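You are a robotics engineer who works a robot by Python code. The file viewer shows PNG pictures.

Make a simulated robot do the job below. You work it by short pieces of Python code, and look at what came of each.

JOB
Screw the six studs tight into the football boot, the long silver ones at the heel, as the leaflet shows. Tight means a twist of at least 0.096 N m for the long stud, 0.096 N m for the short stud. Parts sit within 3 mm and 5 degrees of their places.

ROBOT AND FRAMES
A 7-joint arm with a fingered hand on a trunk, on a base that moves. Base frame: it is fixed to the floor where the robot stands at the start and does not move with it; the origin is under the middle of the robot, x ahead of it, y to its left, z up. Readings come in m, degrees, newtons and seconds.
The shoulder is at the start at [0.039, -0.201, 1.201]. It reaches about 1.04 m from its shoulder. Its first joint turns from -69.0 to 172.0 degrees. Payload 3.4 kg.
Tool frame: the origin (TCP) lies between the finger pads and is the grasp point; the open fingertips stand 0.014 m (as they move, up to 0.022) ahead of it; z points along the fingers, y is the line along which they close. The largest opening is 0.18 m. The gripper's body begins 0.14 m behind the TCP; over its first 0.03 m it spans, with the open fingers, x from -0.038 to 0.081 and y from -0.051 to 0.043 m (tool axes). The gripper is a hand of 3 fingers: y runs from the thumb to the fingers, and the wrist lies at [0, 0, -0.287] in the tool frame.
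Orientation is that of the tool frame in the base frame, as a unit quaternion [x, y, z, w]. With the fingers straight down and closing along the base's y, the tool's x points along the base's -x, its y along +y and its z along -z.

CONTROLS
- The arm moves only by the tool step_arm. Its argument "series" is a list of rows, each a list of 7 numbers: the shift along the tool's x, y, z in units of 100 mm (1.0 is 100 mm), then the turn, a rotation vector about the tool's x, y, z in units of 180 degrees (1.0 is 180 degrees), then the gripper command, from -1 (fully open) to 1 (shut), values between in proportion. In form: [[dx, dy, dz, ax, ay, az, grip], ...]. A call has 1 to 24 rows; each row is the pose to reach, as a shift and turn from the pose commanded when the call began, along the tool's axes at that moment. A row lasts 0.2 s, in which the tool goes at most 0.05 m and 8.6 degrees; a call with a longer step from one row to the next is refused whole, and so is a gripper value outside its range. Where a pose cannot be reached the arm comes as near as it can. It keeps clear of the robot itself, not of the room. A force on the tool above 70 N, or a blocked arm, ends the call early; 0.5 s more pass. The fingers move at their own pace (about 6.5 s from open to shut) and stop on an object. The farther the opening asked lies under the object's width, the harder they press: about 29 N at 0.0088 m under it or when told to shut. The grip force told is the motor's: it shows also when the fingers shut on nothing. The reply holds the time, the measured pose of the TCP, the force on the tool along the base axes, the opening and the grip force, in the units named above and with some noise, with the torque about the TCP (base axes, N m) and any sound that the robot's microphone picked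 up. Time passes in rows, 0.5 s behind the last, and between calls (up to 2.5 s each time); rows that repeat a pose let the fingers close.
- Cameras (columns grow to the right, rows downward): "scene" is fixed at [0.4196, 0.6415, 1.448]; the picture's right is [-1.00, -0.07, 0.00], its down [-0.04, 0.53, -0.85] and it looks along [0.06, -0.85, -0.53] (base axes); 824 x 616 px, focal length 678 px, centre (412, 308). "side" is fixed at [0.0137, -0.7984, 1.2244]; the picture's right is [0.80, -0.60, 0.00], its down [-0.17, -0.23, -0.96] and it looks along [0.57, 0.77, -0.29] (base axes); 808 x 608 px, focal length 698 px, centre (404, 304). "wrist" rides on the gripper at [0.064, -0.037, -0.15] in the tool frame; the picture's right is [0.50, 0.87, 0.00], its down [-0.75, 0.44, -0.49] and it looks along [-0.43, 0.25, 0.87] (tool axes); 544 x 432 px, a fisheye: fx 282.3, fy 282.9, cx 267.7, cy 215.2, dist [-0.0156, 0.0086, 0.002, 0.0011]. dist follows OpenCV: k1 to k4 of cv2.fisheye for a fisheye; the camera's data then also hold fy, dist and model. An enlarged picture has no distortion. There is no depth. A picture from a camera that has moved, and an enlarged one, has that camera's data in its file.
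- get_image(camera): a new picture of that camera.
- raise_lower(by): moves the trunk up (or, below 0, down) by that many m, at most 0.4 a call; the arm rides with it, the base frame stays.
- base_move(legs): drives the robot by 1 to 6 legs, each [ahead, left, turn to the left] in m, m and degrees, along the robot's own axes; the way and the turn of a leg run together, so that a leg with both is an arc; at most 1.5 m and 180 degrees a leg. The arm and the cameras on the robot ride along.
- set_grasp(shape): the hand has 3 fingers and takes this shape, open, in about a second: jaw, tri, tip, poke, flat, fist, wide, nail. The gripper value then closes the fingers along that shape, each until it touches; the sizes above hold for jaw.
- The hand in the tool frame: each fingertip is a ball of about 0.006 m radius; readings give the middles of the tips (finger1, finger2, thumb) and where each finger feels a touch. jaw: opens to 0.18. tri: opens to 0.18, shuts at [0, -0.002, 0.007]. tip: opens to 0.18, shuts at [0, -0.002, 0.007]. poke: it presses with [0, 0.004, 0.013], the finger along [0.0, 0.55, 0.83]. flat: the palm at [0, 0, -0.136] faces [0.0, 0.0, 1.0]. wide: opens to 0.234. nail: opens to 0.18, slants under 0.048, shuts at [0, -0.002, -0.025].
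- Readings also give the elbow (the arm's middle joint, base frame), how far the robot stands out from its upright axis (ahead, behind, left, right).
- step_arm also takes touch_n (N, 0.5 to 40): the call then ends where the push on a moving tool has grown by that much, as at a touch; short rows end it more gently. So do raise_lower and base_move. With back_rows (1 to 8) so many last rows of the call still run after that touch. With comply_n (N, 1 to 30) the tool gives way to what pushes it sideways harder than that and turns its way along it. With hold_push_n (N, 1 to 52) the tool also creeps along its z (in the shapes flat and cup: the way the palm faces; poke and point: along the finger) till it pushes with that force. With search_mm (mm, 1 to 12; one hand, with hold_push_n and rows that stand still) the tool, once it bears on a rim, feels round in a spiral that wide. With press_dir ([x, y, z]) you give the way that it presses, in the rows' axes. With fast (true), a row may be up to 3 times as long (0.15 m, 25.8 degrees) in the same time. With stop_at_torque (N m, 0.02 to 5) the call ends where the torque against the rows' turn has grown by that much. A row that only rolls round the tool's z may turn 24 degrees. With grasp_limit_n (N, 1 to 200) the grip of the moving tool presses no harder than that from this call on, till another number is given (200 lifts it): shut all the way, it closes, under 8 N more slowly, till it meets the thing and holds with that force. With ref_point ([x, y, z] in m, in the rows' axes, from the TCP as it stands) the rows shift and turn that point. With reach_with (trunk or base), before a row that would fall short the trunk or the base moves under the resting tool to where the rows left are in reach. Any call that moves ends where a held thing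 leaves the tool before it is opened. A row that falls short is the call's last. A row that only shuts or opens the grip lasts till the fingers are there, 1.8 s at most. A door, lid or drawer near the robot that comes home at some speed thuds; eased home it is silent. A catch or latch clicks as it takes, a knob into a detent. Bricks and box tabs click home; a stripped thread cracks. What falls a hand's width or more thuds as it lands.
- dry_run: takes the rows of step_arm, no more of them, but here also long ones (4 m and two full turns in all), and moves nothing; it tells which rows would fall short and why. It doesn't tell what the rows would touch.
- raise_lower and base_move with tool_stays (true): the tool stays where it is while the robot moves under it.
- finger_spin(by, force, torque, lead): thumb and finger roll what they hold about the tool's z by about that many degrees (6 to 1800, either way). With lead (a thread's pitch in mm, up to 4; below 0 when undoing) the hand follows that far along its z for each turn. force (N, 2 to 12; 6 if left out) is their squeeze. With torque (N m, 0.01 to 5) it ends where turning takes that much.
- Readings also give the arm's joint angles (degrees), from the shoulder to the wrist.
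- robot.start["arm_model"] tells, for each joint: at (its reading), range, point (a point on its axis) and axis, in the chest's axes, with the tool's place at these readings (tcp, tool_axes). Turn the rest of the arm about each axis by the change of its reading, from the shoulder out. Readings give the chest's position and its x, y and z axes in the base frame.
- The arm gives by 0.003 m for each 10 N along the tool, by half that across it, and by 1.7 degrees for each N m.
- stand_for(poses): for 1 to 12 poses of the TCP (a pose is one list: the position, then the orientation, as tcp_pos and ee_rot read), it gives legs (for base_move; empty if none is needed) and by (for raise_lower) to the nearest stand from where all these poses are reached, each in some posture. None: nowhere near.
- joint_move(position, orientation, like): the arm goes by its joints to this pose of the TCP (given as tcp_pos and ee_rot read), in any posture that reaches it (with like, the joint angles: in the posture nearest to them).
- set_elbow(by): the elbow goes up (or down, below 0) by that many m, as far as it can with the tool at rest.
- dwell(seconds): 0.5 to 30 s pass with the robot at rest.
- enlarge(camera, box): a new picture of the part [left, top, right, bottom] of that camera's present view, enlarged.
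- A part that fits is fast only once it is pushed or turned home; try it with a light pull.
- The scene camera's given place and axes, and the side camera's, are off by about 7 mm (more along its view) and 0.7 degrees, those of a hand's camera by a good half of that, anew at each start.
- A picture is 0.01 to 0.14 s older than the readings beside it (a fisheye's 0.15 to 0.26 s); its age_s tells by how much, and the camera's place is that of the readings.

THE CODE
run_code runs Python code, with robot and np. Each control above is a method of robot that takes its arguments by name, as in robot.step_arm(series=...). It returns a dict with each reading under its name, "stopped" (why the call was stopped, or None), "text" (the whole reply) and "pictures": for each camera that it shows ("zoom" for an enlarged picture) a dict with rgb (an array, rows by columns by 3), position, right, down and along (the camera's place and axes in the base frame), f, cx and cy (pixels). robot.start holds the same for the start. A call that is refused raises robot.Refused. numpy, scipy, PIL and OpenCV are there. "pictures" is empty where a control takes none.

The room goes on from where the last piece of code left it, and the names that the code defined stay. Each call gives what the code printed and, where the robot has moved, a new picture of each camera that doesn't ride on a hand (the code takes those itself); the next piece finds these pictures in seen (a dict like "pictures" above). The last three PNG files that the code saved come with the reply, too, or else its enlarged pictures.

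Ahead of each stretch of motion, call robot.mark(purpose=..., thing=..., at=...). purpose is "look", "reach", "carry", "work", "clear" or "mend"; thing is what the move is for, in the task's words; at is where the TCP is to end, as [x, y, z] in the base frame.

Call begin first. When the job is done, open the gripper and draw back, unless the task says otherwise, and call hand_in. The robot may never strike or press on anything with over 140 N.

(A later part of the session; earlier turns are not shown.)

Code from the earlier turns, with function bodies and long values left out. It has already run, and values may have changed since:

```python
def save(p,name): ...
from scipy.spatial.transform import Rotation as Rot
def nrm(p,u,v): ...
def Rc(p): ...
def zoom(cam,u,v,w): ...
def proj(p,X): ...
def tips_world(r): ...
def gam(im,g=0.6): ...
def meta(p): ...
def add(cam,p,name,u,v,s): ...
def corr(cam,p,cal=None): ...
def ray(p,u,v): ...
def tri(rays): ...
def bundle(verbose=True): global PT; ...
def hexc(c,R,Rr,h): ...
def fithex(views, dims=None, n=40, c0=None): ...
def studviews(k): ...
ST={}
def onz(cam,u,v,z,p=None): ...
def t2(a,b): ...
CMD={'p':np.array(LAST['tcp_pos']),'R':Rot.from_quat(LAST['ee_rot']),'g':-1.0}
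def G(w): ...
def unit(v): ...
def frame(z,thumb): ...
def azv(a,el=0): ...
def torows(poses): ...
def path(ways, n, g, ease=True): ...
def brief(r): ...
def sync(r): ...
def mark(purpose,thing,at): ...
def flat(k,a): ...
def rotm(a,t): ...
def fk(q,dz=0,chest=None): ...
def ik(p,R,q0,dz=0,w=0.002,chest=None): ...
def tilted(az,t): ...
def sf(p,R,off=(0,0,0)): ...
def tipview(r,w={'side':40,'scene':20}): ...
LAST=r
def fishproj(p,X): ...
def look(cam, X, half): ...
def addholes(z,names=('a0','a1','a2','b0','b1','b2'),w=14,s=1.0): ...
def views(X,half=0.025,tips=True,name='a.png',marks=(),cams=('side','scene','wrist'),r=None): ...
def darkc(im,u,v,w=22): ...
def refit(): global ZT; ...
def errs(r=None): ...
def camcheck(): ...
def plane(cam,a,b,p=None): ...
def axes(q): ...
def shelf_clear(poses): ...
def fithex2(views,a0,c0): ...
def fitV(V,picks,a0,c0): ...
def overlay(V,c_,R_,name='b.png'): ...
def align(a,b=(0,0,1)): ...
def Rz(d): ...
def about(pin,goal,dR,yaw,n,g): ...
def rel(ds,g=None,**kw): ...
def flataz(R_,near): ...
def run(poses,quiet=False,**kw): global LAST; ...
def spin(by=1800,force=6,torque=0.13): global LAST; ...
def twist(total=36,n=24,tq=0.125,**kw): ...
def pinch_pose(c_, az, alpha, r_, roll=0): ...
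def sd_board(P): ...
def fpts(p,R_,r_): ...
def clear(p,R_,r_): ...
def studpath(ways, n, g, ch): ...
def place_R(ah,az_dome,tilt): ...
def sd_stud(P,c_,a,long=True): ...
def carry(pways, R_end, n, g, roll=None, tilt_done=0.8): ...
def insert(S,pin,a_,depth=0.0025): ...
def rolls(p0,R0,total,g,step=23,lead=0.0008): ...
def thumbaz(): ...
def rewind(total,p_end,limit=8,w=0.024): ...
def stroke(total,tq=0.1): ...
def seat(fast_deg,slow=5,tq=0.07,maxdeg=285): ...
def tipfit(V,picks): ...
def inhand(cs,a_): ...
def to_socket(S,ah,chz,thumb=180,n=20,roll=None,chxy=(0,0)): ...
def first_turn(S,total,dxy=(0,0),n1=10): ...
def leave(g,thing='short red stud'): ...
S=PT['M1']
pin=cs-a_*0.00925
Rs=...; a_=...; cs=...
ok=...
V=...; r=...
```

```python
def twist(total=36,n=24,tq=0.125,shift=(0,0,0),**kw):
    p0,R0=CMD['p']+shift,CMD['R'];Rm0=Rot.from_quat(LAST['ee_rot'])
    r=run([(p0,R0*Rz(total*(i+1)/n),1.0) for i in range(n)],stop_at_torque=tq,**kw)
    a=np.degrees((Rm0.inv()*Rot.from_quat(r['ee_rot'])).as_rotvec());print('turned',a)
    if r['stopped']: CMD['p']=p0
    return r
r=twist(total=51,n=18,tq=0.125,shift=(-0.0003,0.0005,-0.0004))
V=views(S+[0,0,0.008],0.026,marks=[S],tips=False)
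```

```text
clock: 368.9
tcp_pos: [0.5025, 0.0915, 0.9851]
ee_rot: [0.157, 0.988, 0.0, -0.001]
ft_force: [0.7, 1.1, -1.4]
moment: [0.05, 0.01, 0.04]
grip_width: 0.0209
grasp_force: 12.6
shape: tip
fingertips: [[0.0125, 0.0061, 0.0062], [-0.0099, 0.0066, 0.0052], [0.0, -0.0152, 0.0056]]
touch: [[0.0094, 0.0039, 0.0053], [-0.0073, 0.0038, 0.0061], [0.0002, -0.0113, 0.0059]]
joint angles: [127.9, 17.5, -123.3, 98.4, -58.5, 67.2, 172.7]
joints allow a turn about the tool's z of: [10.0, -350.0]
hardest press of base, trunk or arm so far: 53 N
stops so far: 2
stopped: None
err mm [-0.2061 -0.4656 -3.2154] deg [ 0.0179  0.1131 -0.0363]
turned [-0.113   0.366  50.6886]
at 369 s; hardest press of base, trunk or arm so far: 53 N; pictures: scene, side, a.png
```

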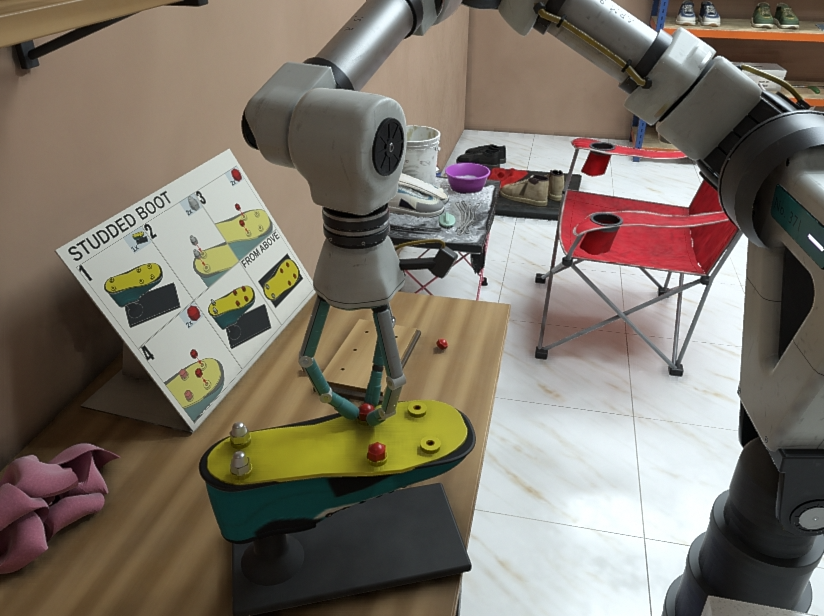

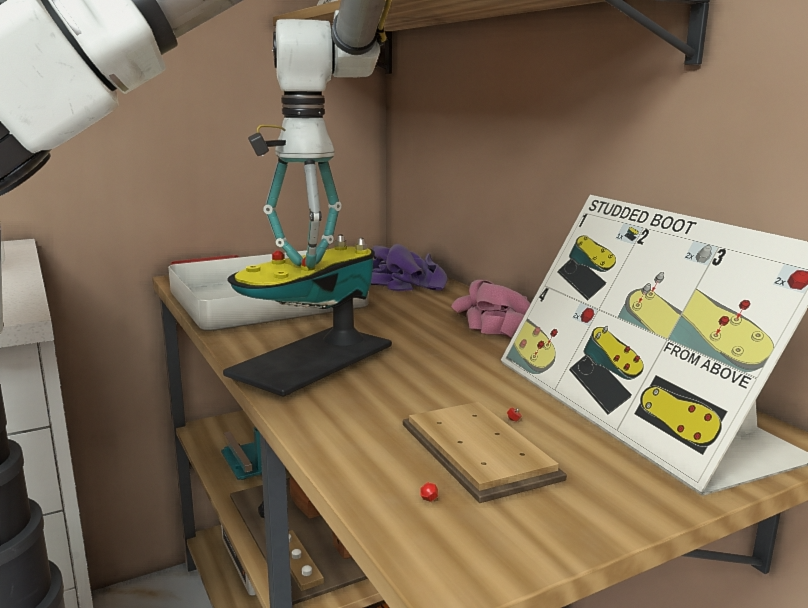

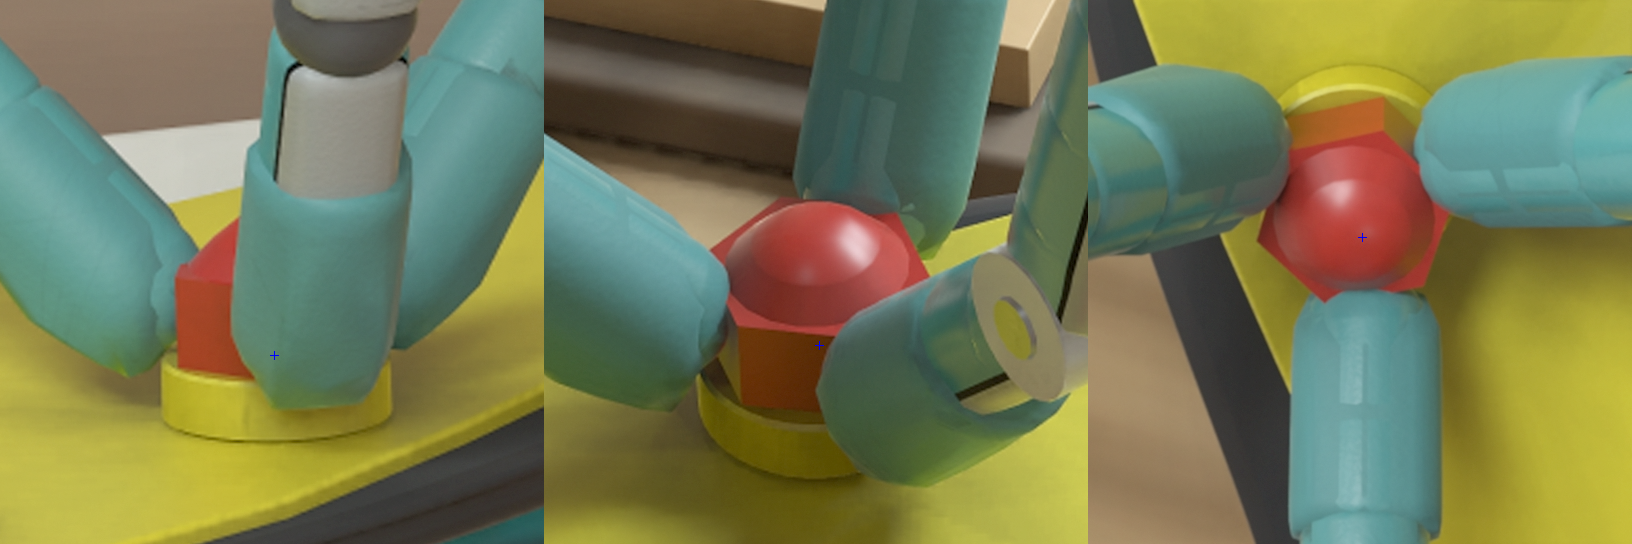

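```python
r=rewind(72,CMD['p']+[0,0,-0.0006],limit=14)
V=views(S+[0,0,0.008],0.026,marks=[S],tips=False,name='b.png')
r=twist(total=54,n=24,tq=0.13)
V=views(S+[0,0,0.008],0.026,marks=[S],tips=False)
```

```text
err mm [ 0.4939 -2.3656 -4.5154] deg [-0.1522 -0.206  -0.3868]
372.0 grip 11.0 [[0.0092, 0.0045, 0.0071], [-0.0077, 0.0053, 0.0059], [-0.0005, -0.0081, 0.0061]] [0.7, -1.0, -0.5] [120.9, 20.3, -113.7, 97.8, -66.4, 74.6, 105.2] [0.4066, -0.2412, 1.3537] None
clock: 376.1
tcp_pos: [0.5032, 0.0895, 0.9829]
ee_rot: [-0.283, 0.959, 0.0, 0.003]
ft_force: [-0.1, -1.8, 0.2]
moment: [0.02, 0.03, 0.14]
grip_width: 0.0179
grasp_force: 14.3
shape: tip
fingertips: [[0.0127, 0.0057, 0.006], [-0.0107, 0.0064, 0.0059], [-0.0003, -0.0131, 0.0058]]
touch: [[0.01, 0.0052, 0.006], [-0.0079, 0.0039, 0.0058], [0.0006, -0.0091, 0.0061]]
joint angles: [122.5, 19.9, -115.8, 98.0, -64.8, 72.7, 125.1]
joints allow a turn about the tool's z of: [60.0, -300.0]
hardest press of base, trunk or arm so far: 53 N
stops so far: 2
stopped in row 11: the torque grew by the amount asked; the commanded pose is now the measured one
stopped: stopped in row 11: the torque grew by the amount asked; the commanded pose is now the measured one
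err mm [ 0.4939 -2.4656 -4.8154] deg [-0.0001 -0.3486 32.9045]
SYNCED stopped in row 11: the torque grew by the amount asked; the commanded pose is now the measured one
turned [-0.0977 -0.2633 20.7091]
at 376 s; hardest press of base, trunk or arm so far: 53 N; pictures: scene, side, b.png, a.png
```

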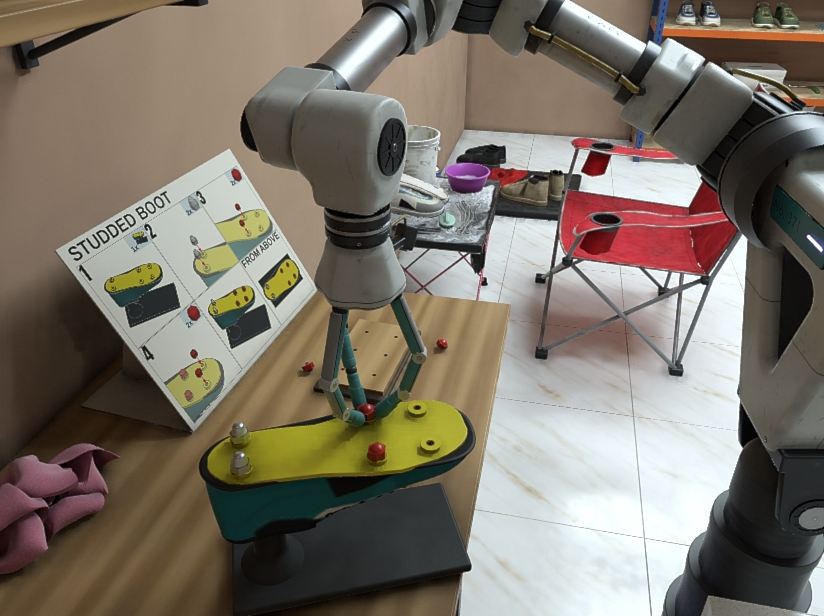

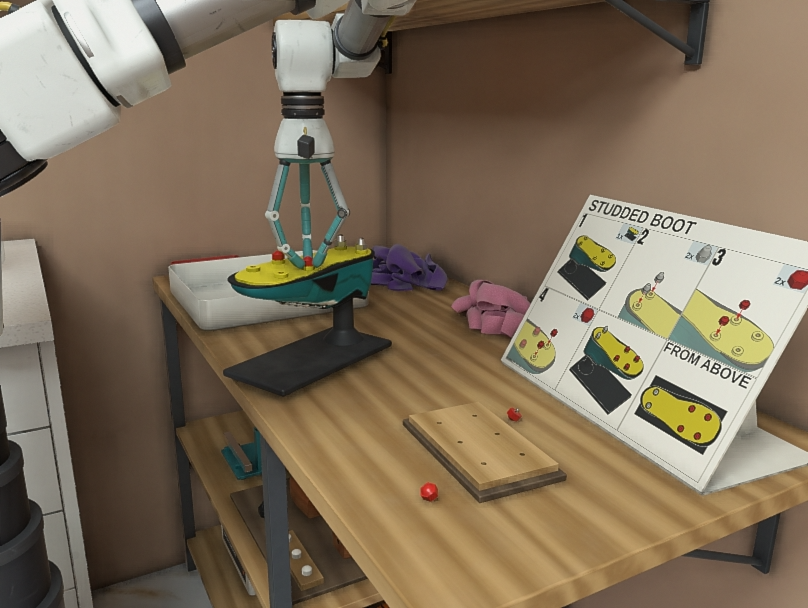

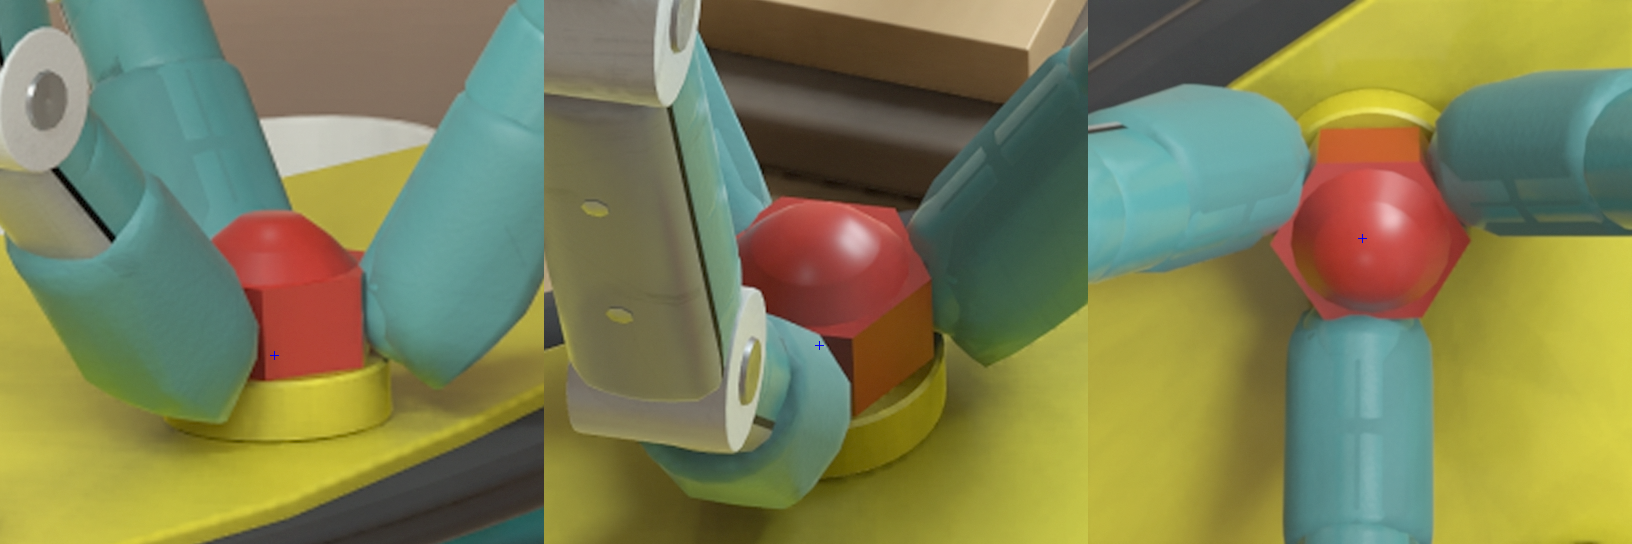

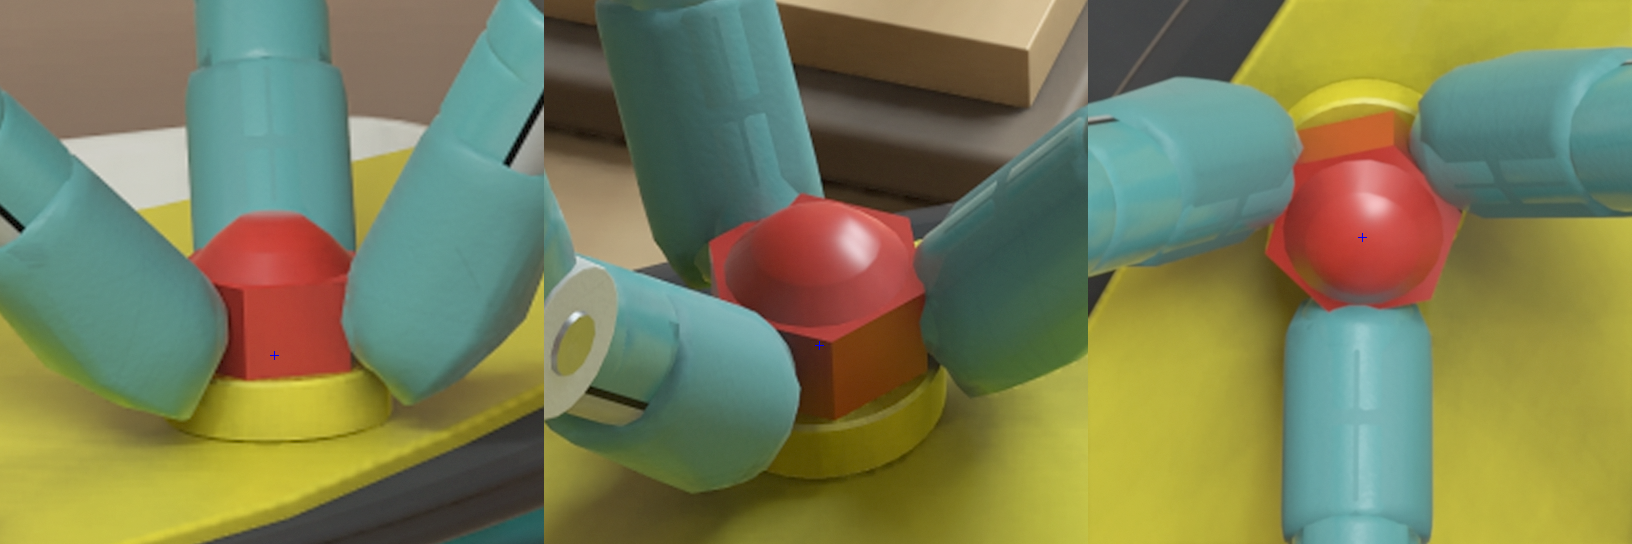

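```python
g=G(0.029);r=leave(g)
CMD['p']=CMD['p']+[0.0008,-0.0008,-0.0033]
c,R=ST['R2'];ax=R.apply([0,0,1]);azS=np.degrees(np.arctan2(ax[1],ax[0]));tl=np.degrees(np.arccos(ax[2]))
pp,Rp=pinch_pose(c+ax*0.0008,azS,tl,0.021);print(clear(pp,Rp,0.021))
ps=carry([np.array([0.49,-0.02,1.008]),pp+[0,0.02,0.06],pp+[0,0,0.025],pp+[0,0,0.008]],Rp,19,g)
print(shelf_clear(ps).min());d_=robot.dry_run(series=torows(ps))['text'];print(d_)
if d_.startswith('every') and shelf_clear(ps).min()>8:
    mark('reach','short red stud',pp)
    r=run(ps)
    V=views(c+[0.004,0,0.008],0.034,marks=[c],r=dict(LAST,tcp_pos=CMD['p']))
```

```text
err mm [ 0.1939 -1.8656 -4.9154] deg [0. 0. 0.]
(array([-0.1402, -0.1402, 19.4886]), array([34.8047, 45.4031, 16.5309]))
roll -60.26016912963971 max step 4.508406243960927 0.042726762935866316
101.0
every row is in reach
fingertips at the last pose, as now bent (base frame): [[0.43, -0.307, 0.82], [0.428, -0.272, 0.82], [0.455, -0.288, 0.836]]
clock: 383.1
tcp_pos: [0.4332, -0.2873, 0.8305]
ee_rot: [0.699, -0.664, 0.185, -0.192]
ft_force: [0.6, 0.4, -1.1]
moment: [0.01, 0.02, 0.02]
grip_width: 0.031
grasp_force: 0.0
shape: tip
fingertips: [[0.0182, 0.0105, 0.0071], [-0.0173, 0.0105, 0.0074], [0.0, -0.0217, 0.0065]]
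joint angles: [111.7, 102.5, -124.2, 135.8, -124.8, 56.3, 39.9]
joints allow a turn about the tool's z of: [150.0, -210.0]
hardest press of base, trunk or arm so far: 53 N
stops so far: 2
stopped: None
err mm [-1.7116  0.76    0.3394] deg [-0.2126  0.0589 -0.2369]
at 383 s; hardest press of base, trunk or arm so far: 53 N; pictures: scene, side, a.png
```

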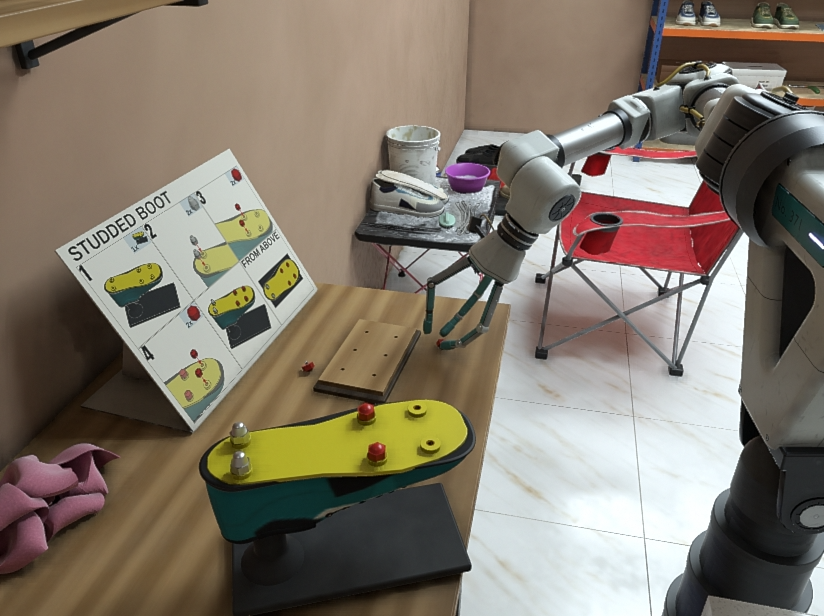

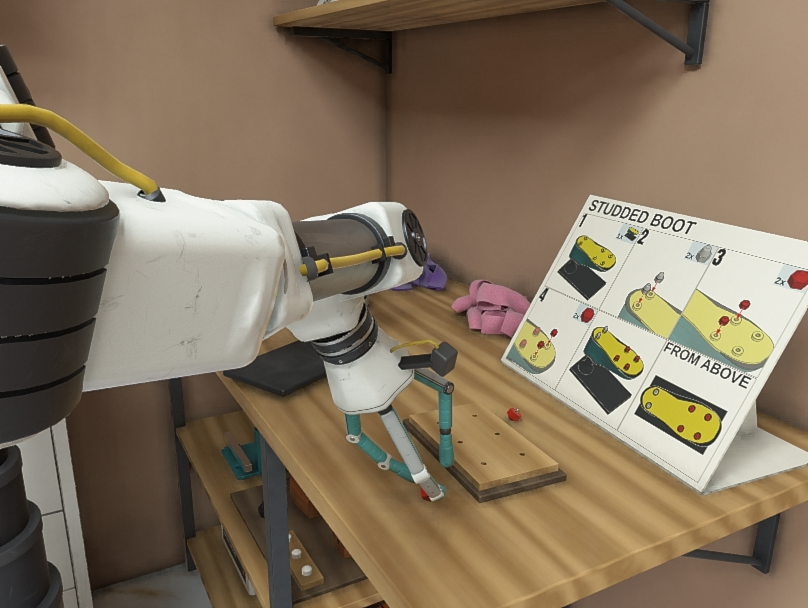

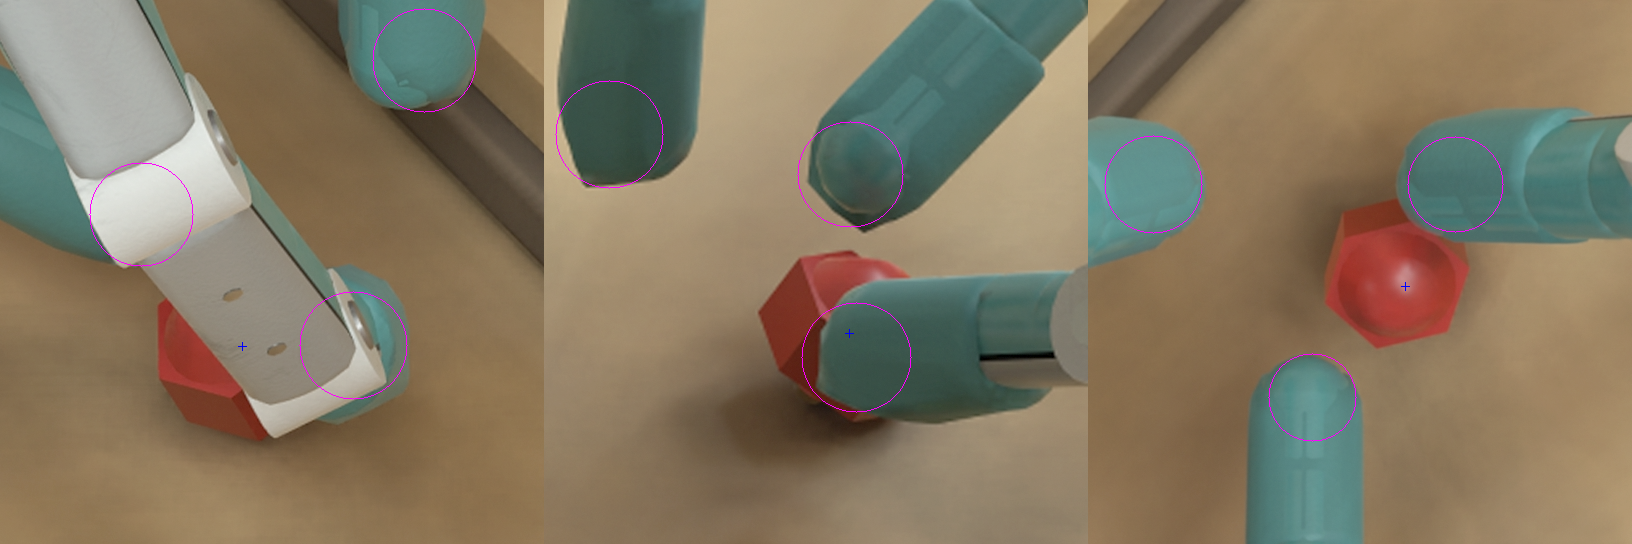

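```python
o=tipfit(V,{'side':[(403,54)],'scene':[(866,164),(642,126)]})
o=0.75*o+0.25*np.array([-0.0015,0.0012,0.001]);print(o)
CMD['p']=CMD['p']+o
r=run([(pp+[0,0,0.004],Rp,g),(pp+[0,0,0.001],Rp,g),(pp+[0,0,0.0005],Rp,g)],quiet=True)
V=views(c+[0.004,0,0.004],0.032,marks=[c],r=dict(LAST,tcp_pos=CMD['p']))
print(r.get('touch'),r['ft_force'])
```

```text
offset mm [-2.2393  0.5087  2.9095] r 20.089693032982034 rms 2.7721864345271916
[-0.0021  0.0007  0.0024]
err mm [ 1.0884 -1.34   -1.4606] deg [-0.2126  0.0589 -0.2369]
None [0.1, 0.2, -0.4]
at 384 s; hardest press of base, trunk or arm so far: 53 N; pictures: scene, side, a.png
```

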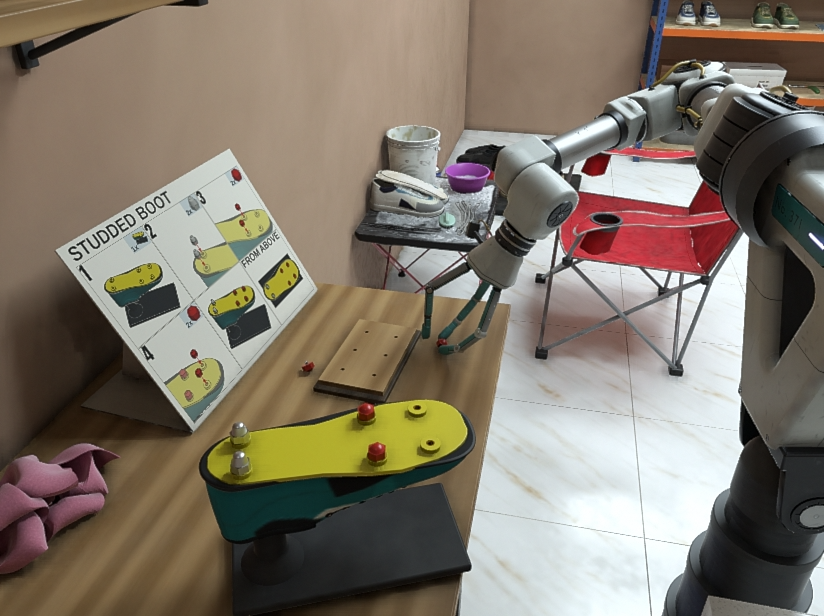

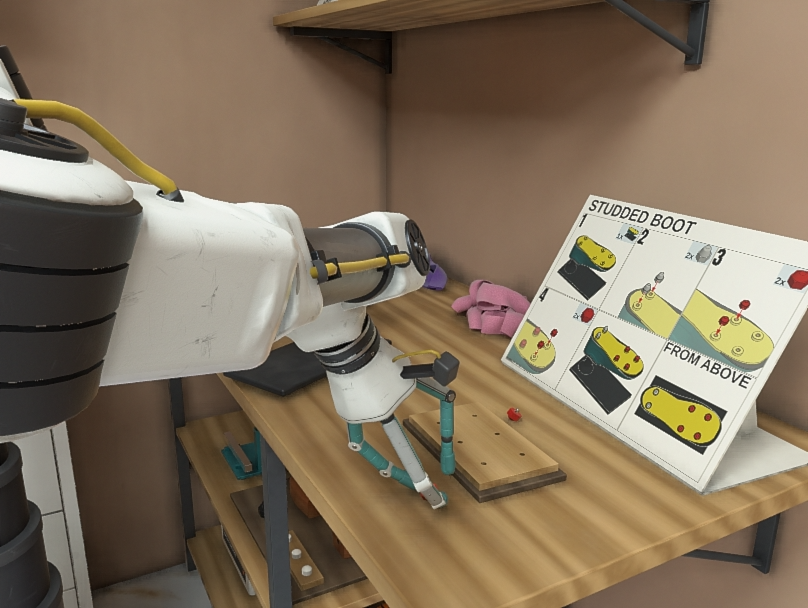

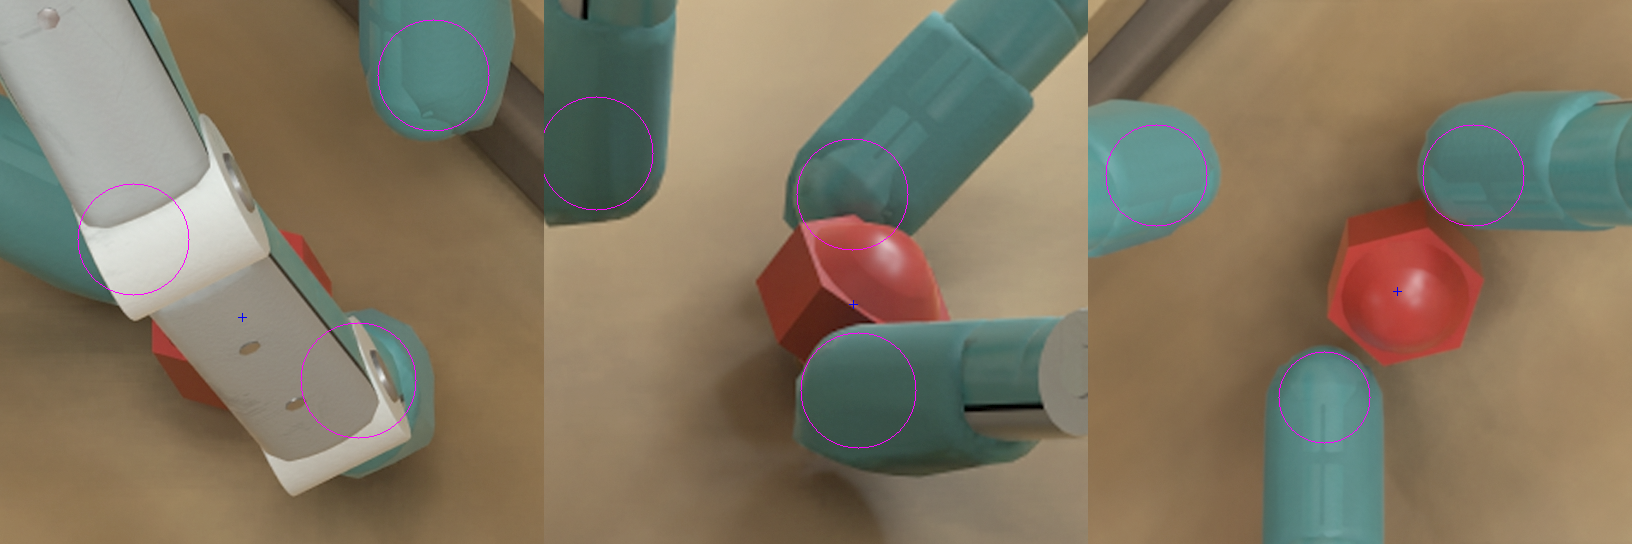

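```python
yv=CMD['R'].apply([0,1,0]);g=G(0.014)
r=rel([yv*0.001,yv*0.002,yv*0.002],g=g,grasp_limit_n=4.5)
V=views(c+[0.003,0,0.003],0.028,marks=[c],r=dict(LAST,tcp_pos=CMD['p']))
```

```text
clock: 385.1
tcp_pos: [0.4346, -0.2892, 0.8198]
ee_rot: [0.699, -0.664, 0.185, -0.192]
ft_force: [-0.2, 0.1, -0.2]
moment: [-0.03, 0.0, 0.0]
grip_width: 0.0176
grasp_force: 5.3
shape: tip
fingertips: [[0.0132, 0.0048, 0.0074], [-0.0149, 0.0052, 0.0074], [0.0004, -0.0095, 0.0049]]
touch: [[0.0095, 0.0048, 0.0069], [-0.0102, 0.0049, 0.0072], -]
joint angles: [110.8, 101.6, -125.5, 135.1, -126.6, 54.6, 41.2]
joints allow a turn about the tool's z of: [140.0, -220.0]
hardest press of base, trunk or arm so far: 53 N
stops so far: 2
stopped: None
err mm [ 1.4004 -1.0467 -1.8309] deg [-0.2126  0.0589 -0.2369]
at 385 s; hardest press of base, trunk or arm so far: 53 N; pictures: scene, side, a.png
```

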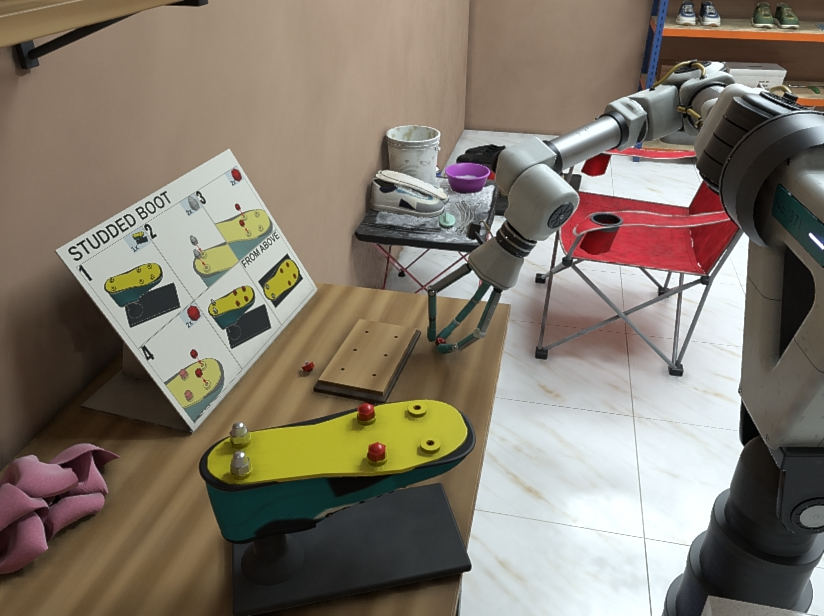

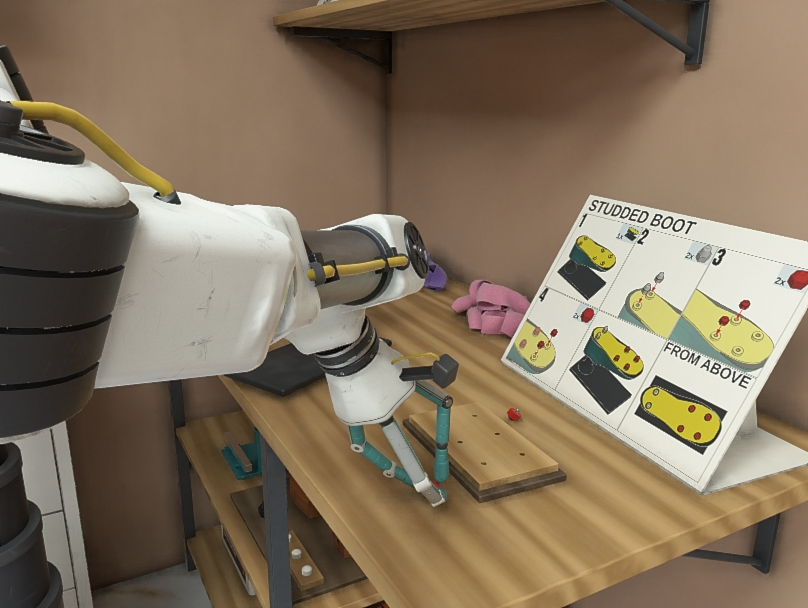

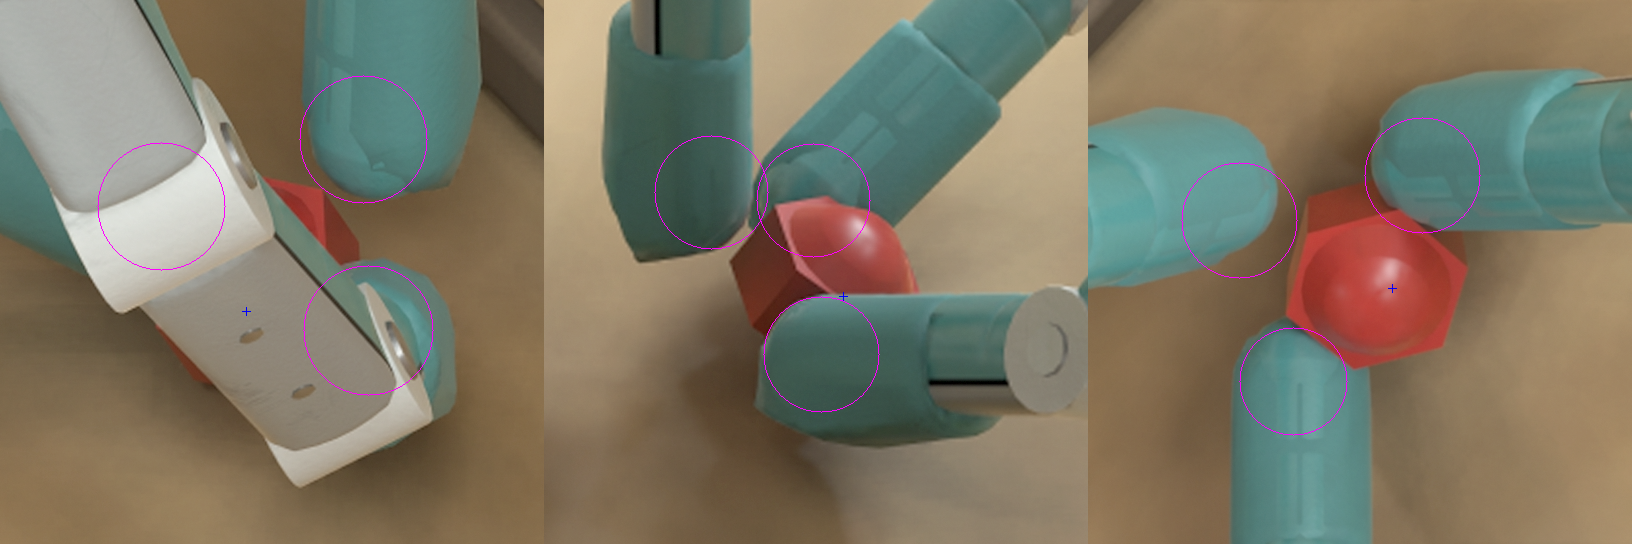

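```python
S=PT['T2']
CMD['p']=CMD['p']+[0.001,0.0005,0.0005]
r=to_socket(S,np.array([0,0,-1.]),0.0078,thumb=190,roll=-187,n=24,chxy=(0,0.0055))
V=views(S+[0,0,0.011],0.024,marks=[S],tips=False)
```

```text
roll -186.87921049088015 max step 8.476881459032525 0.037794425368706745
171.0
would fall short: row 23, 24 (row 23: joint 3, 7 at its end (1 is at the shoulder); short by 0.002 m and 53.0 degrees; another posture of the arm reaches the last pose; with reach_with the robot looks for a place from which the rows are in reach)
fingertips at the last pose, as now bent (base frame): [[0.432, 0.142, 0.986], [0.437, 0.115, 0.986], [0.419, 0.127, 0.988]]
Traceback (most recent call last):
  File "code79", line 4, in <module>
    r=to_socket(S,np.array([0,0,-1.]),0.0078,thumb=190,roll=-187,n=24,chxy=(0,0.0055))
  File "code61", line 11, in to_socket
    assert d_.startswith('every') and shelf_clear(ps).min()>8
           ^^^^^^^^^^^^^^^^^^^^^^^^^^^^^^^^^^^^^^^^^^^^^^^^^^
AssertionError
at 385 s; hardest press of base, trunk or arm so far: 53 N; pictures: scene, side
```

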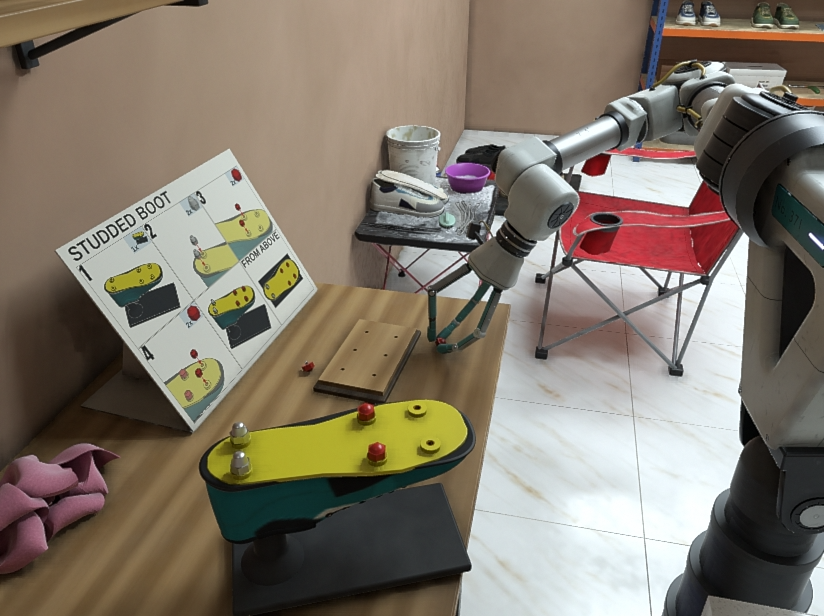

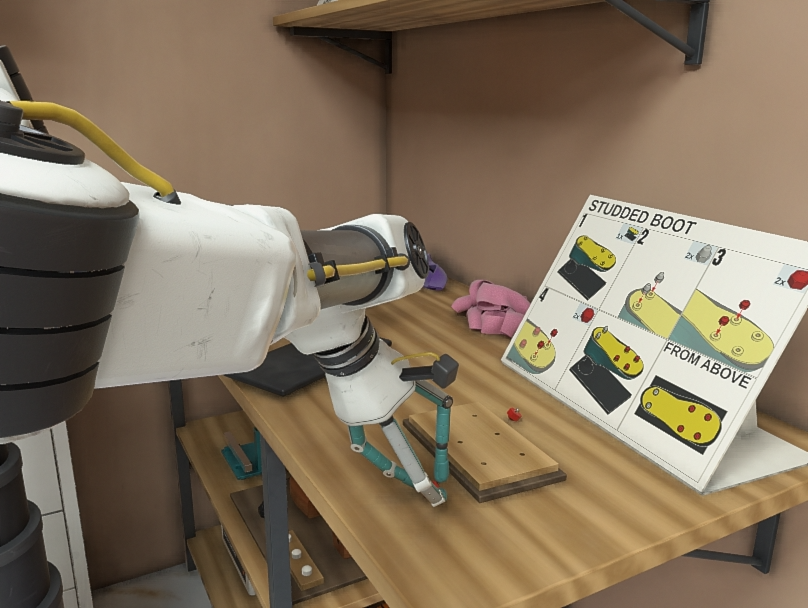

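```python
r=to_socket(S,np.array([0,0,-1.]),0.0078,thumb=182,roll=-179,n=24,chxy=(0,0.0055))
V=views(S+[0,0,0.011],0.024,marks=[S],tips=False)
```

```text
roll -178.87921049088015 max step 8.14414039503917 0.03783878870648735
171.0
every row is in reach
fingertips at the last pose, as now bent (base frame): [[0.434, 0.143, 0.986], [0.435, 0.115, 0.986], [0.419, 0.129, 0.988]]
clock: 390.6
tcp_pos: [0.4304, 0.1321, 0.9938]
ee_rot: [0.696, 0.718, 0.0, 0.0]
ft_force: [0.0, -0.2, -0.1]
moment: [0.02, 0.0, 0.01]
grip_width: 0.0175
grasp_force: 5.2
shape: tip
fingertips: [[0.0132, 0.0048, 0.0074], [-0.0149, 0.0052, 0.0074], [0.0004, -0.0095, 0.0049]]
touch: [[0.0084, 0.0051, 0.0066], [-0.0095, 0.0053, 0.007], -]
joint angles: [109.0, 17.9, -94.6, 104.6, -76.1, 86.8, -96.1]
joints allow a turn about the tool's z of: [300.0, -70.0]
hardest press of base, trunk or arm so far: 53 N
stops so far: 2
stopped: None
err mm [ 2.3827  1.391  -2.9808] deg [ 0.     -0.     -0.2172]
at 391 s; hardest press of base, trunk or arm so far: 53 N; pictures: scene, side, a.png
```

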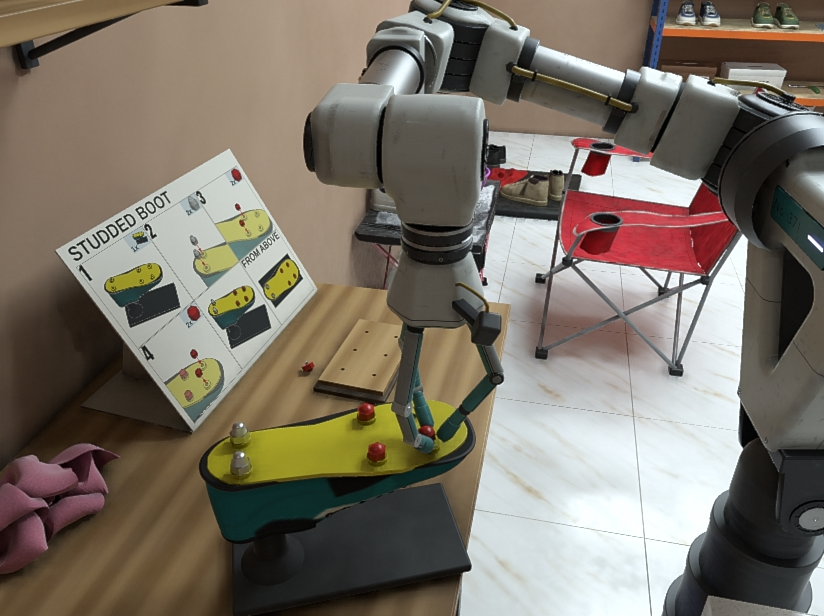

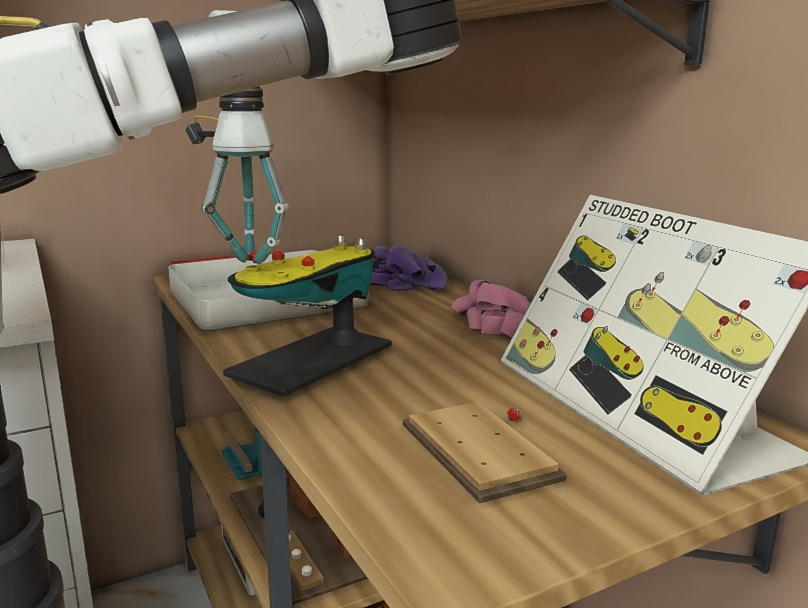

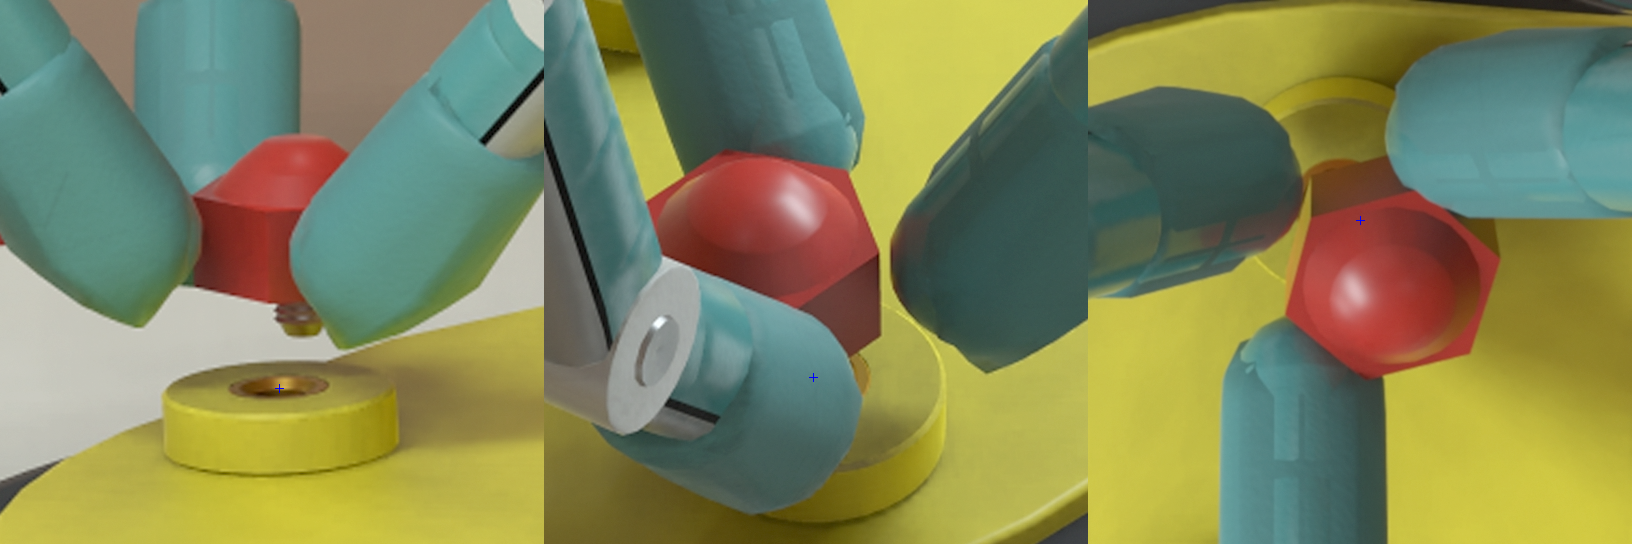

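```python
cs,Rs,a_=fitV(V,{'side':([(193,196),(271,210)],[(271,304),(193,285)]),'scene':([(724,151),(847,169),(879,253)],[(882,333)])},[0,0,1],S+[0.003,0.002,0.014])
pin=cs-a_*0.00925;print('pin - socket',(pin-S)*1000,proj(corr('side',V['side']),pin));print(inhand(cs,a_));overlay(V,cs,Rs)
ch,ah=inhand(cs,a_)
```

```text
centre [0.4379 0.1338 0.9878] axis [0.0514 0.0053 0.9987] tilt 3.0 az 5.9 rms 1.30
in tool [1.4884 7.5302 5.9765] [ 0.0037  0.0515 -0.9987]
pin - socket [3.8909 2.872  3.8551] [[302.1412 335.3768]]
(array([0.0028, 0.01  , 0.009 ]), array([ 0.0035,  0.0516, -0.9987]))
at 391 s; hardest press of base, trunk or arm so far: 53 N; pictures: b.png
```

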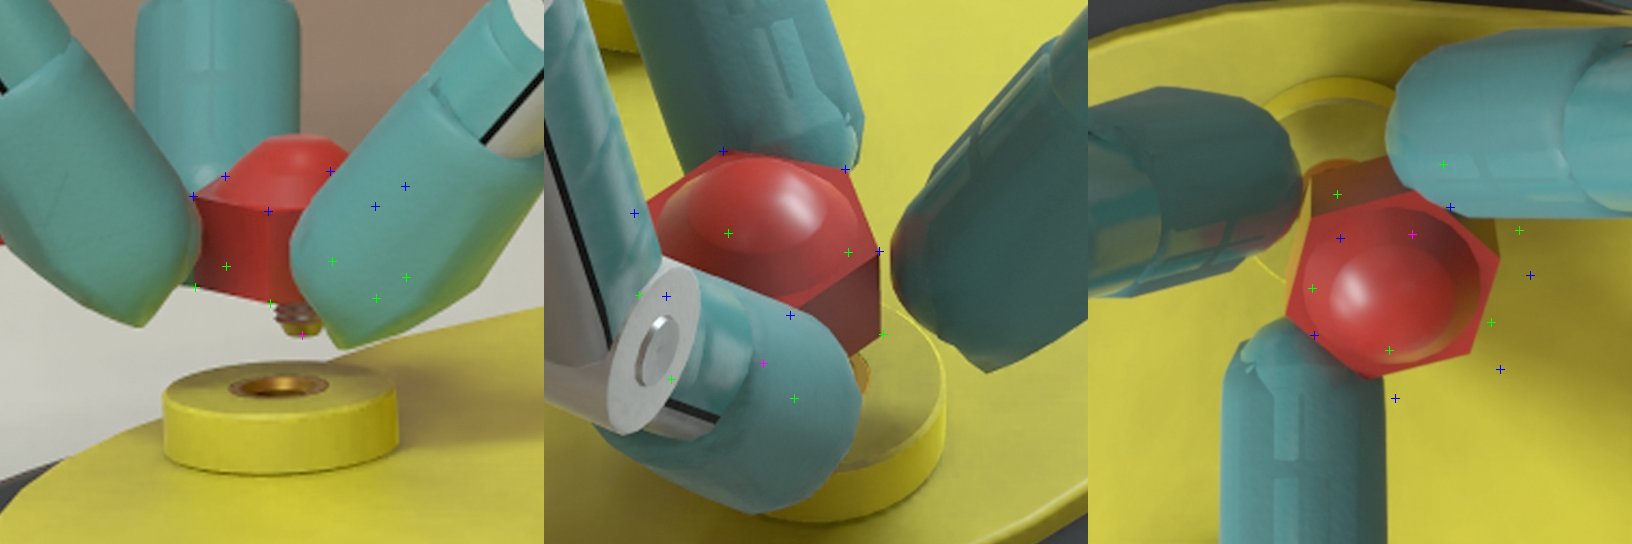

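```python
CMD['p']=CMD['p']+[0.0033,0.0025,-0.001]
mark('work','short red stud',CMD['p']+S-pin-[0,0,0.0025])
ps=about(pin,S+[0.0002,0.0001,0.0015],align(a_),0,4,CMD['g']);p_,R_,g_=ps[-1]
ps+=[(p_-[0,0,z_],R_,g_) for z_ in(0.001,0.002,0.003,0.004,0.0042)]
r=run(ps,touch_n=4)
V=views(S+[0,0,0.009],0.024,marks=[S],tips=False)
print((CMD['p']-S)*1000)
```

```text
clock: 393.2
tcp_pos: [0.4238, 0.1283, 0.987]
ee_rot: [0.696, 0.718, 0.019, 0.015]
ft_force: [0.2, 1.2, 1.7]
moment: [0.01, -0.02, 0.01]
grip_width: 0.0177
grasp_force: 4.5
shape: tip
fingertips: [[0.0143, 0.0052, 0.0071], [-0.0141, 0.005, 0.0069], [0.0004, -0.0095, 0.0049]]
touch: [[0.0093, 0.0046, 0.0074], [-0.0101, 0.0056, 0.0079], -]
joint angles: [109.4, 18.6, -94.8, 108.3, -78.8, 85.4, -93.2]
joints allow a turn about the tool's z of: [300.0, -80.0]
hardest press of base, trunk or arm so far: 53 N
stops so far: 2
stopped: None
err mm [-2.9507 -2.0467 -1.8868] deg [ 0.0739  0.1983 -0.2148]
[-6.7632 -0.5542 14.156 ]
at 393 s; hardest press of base, trunk or arm so far: 53 N; pictures: scene, side, a.png
```

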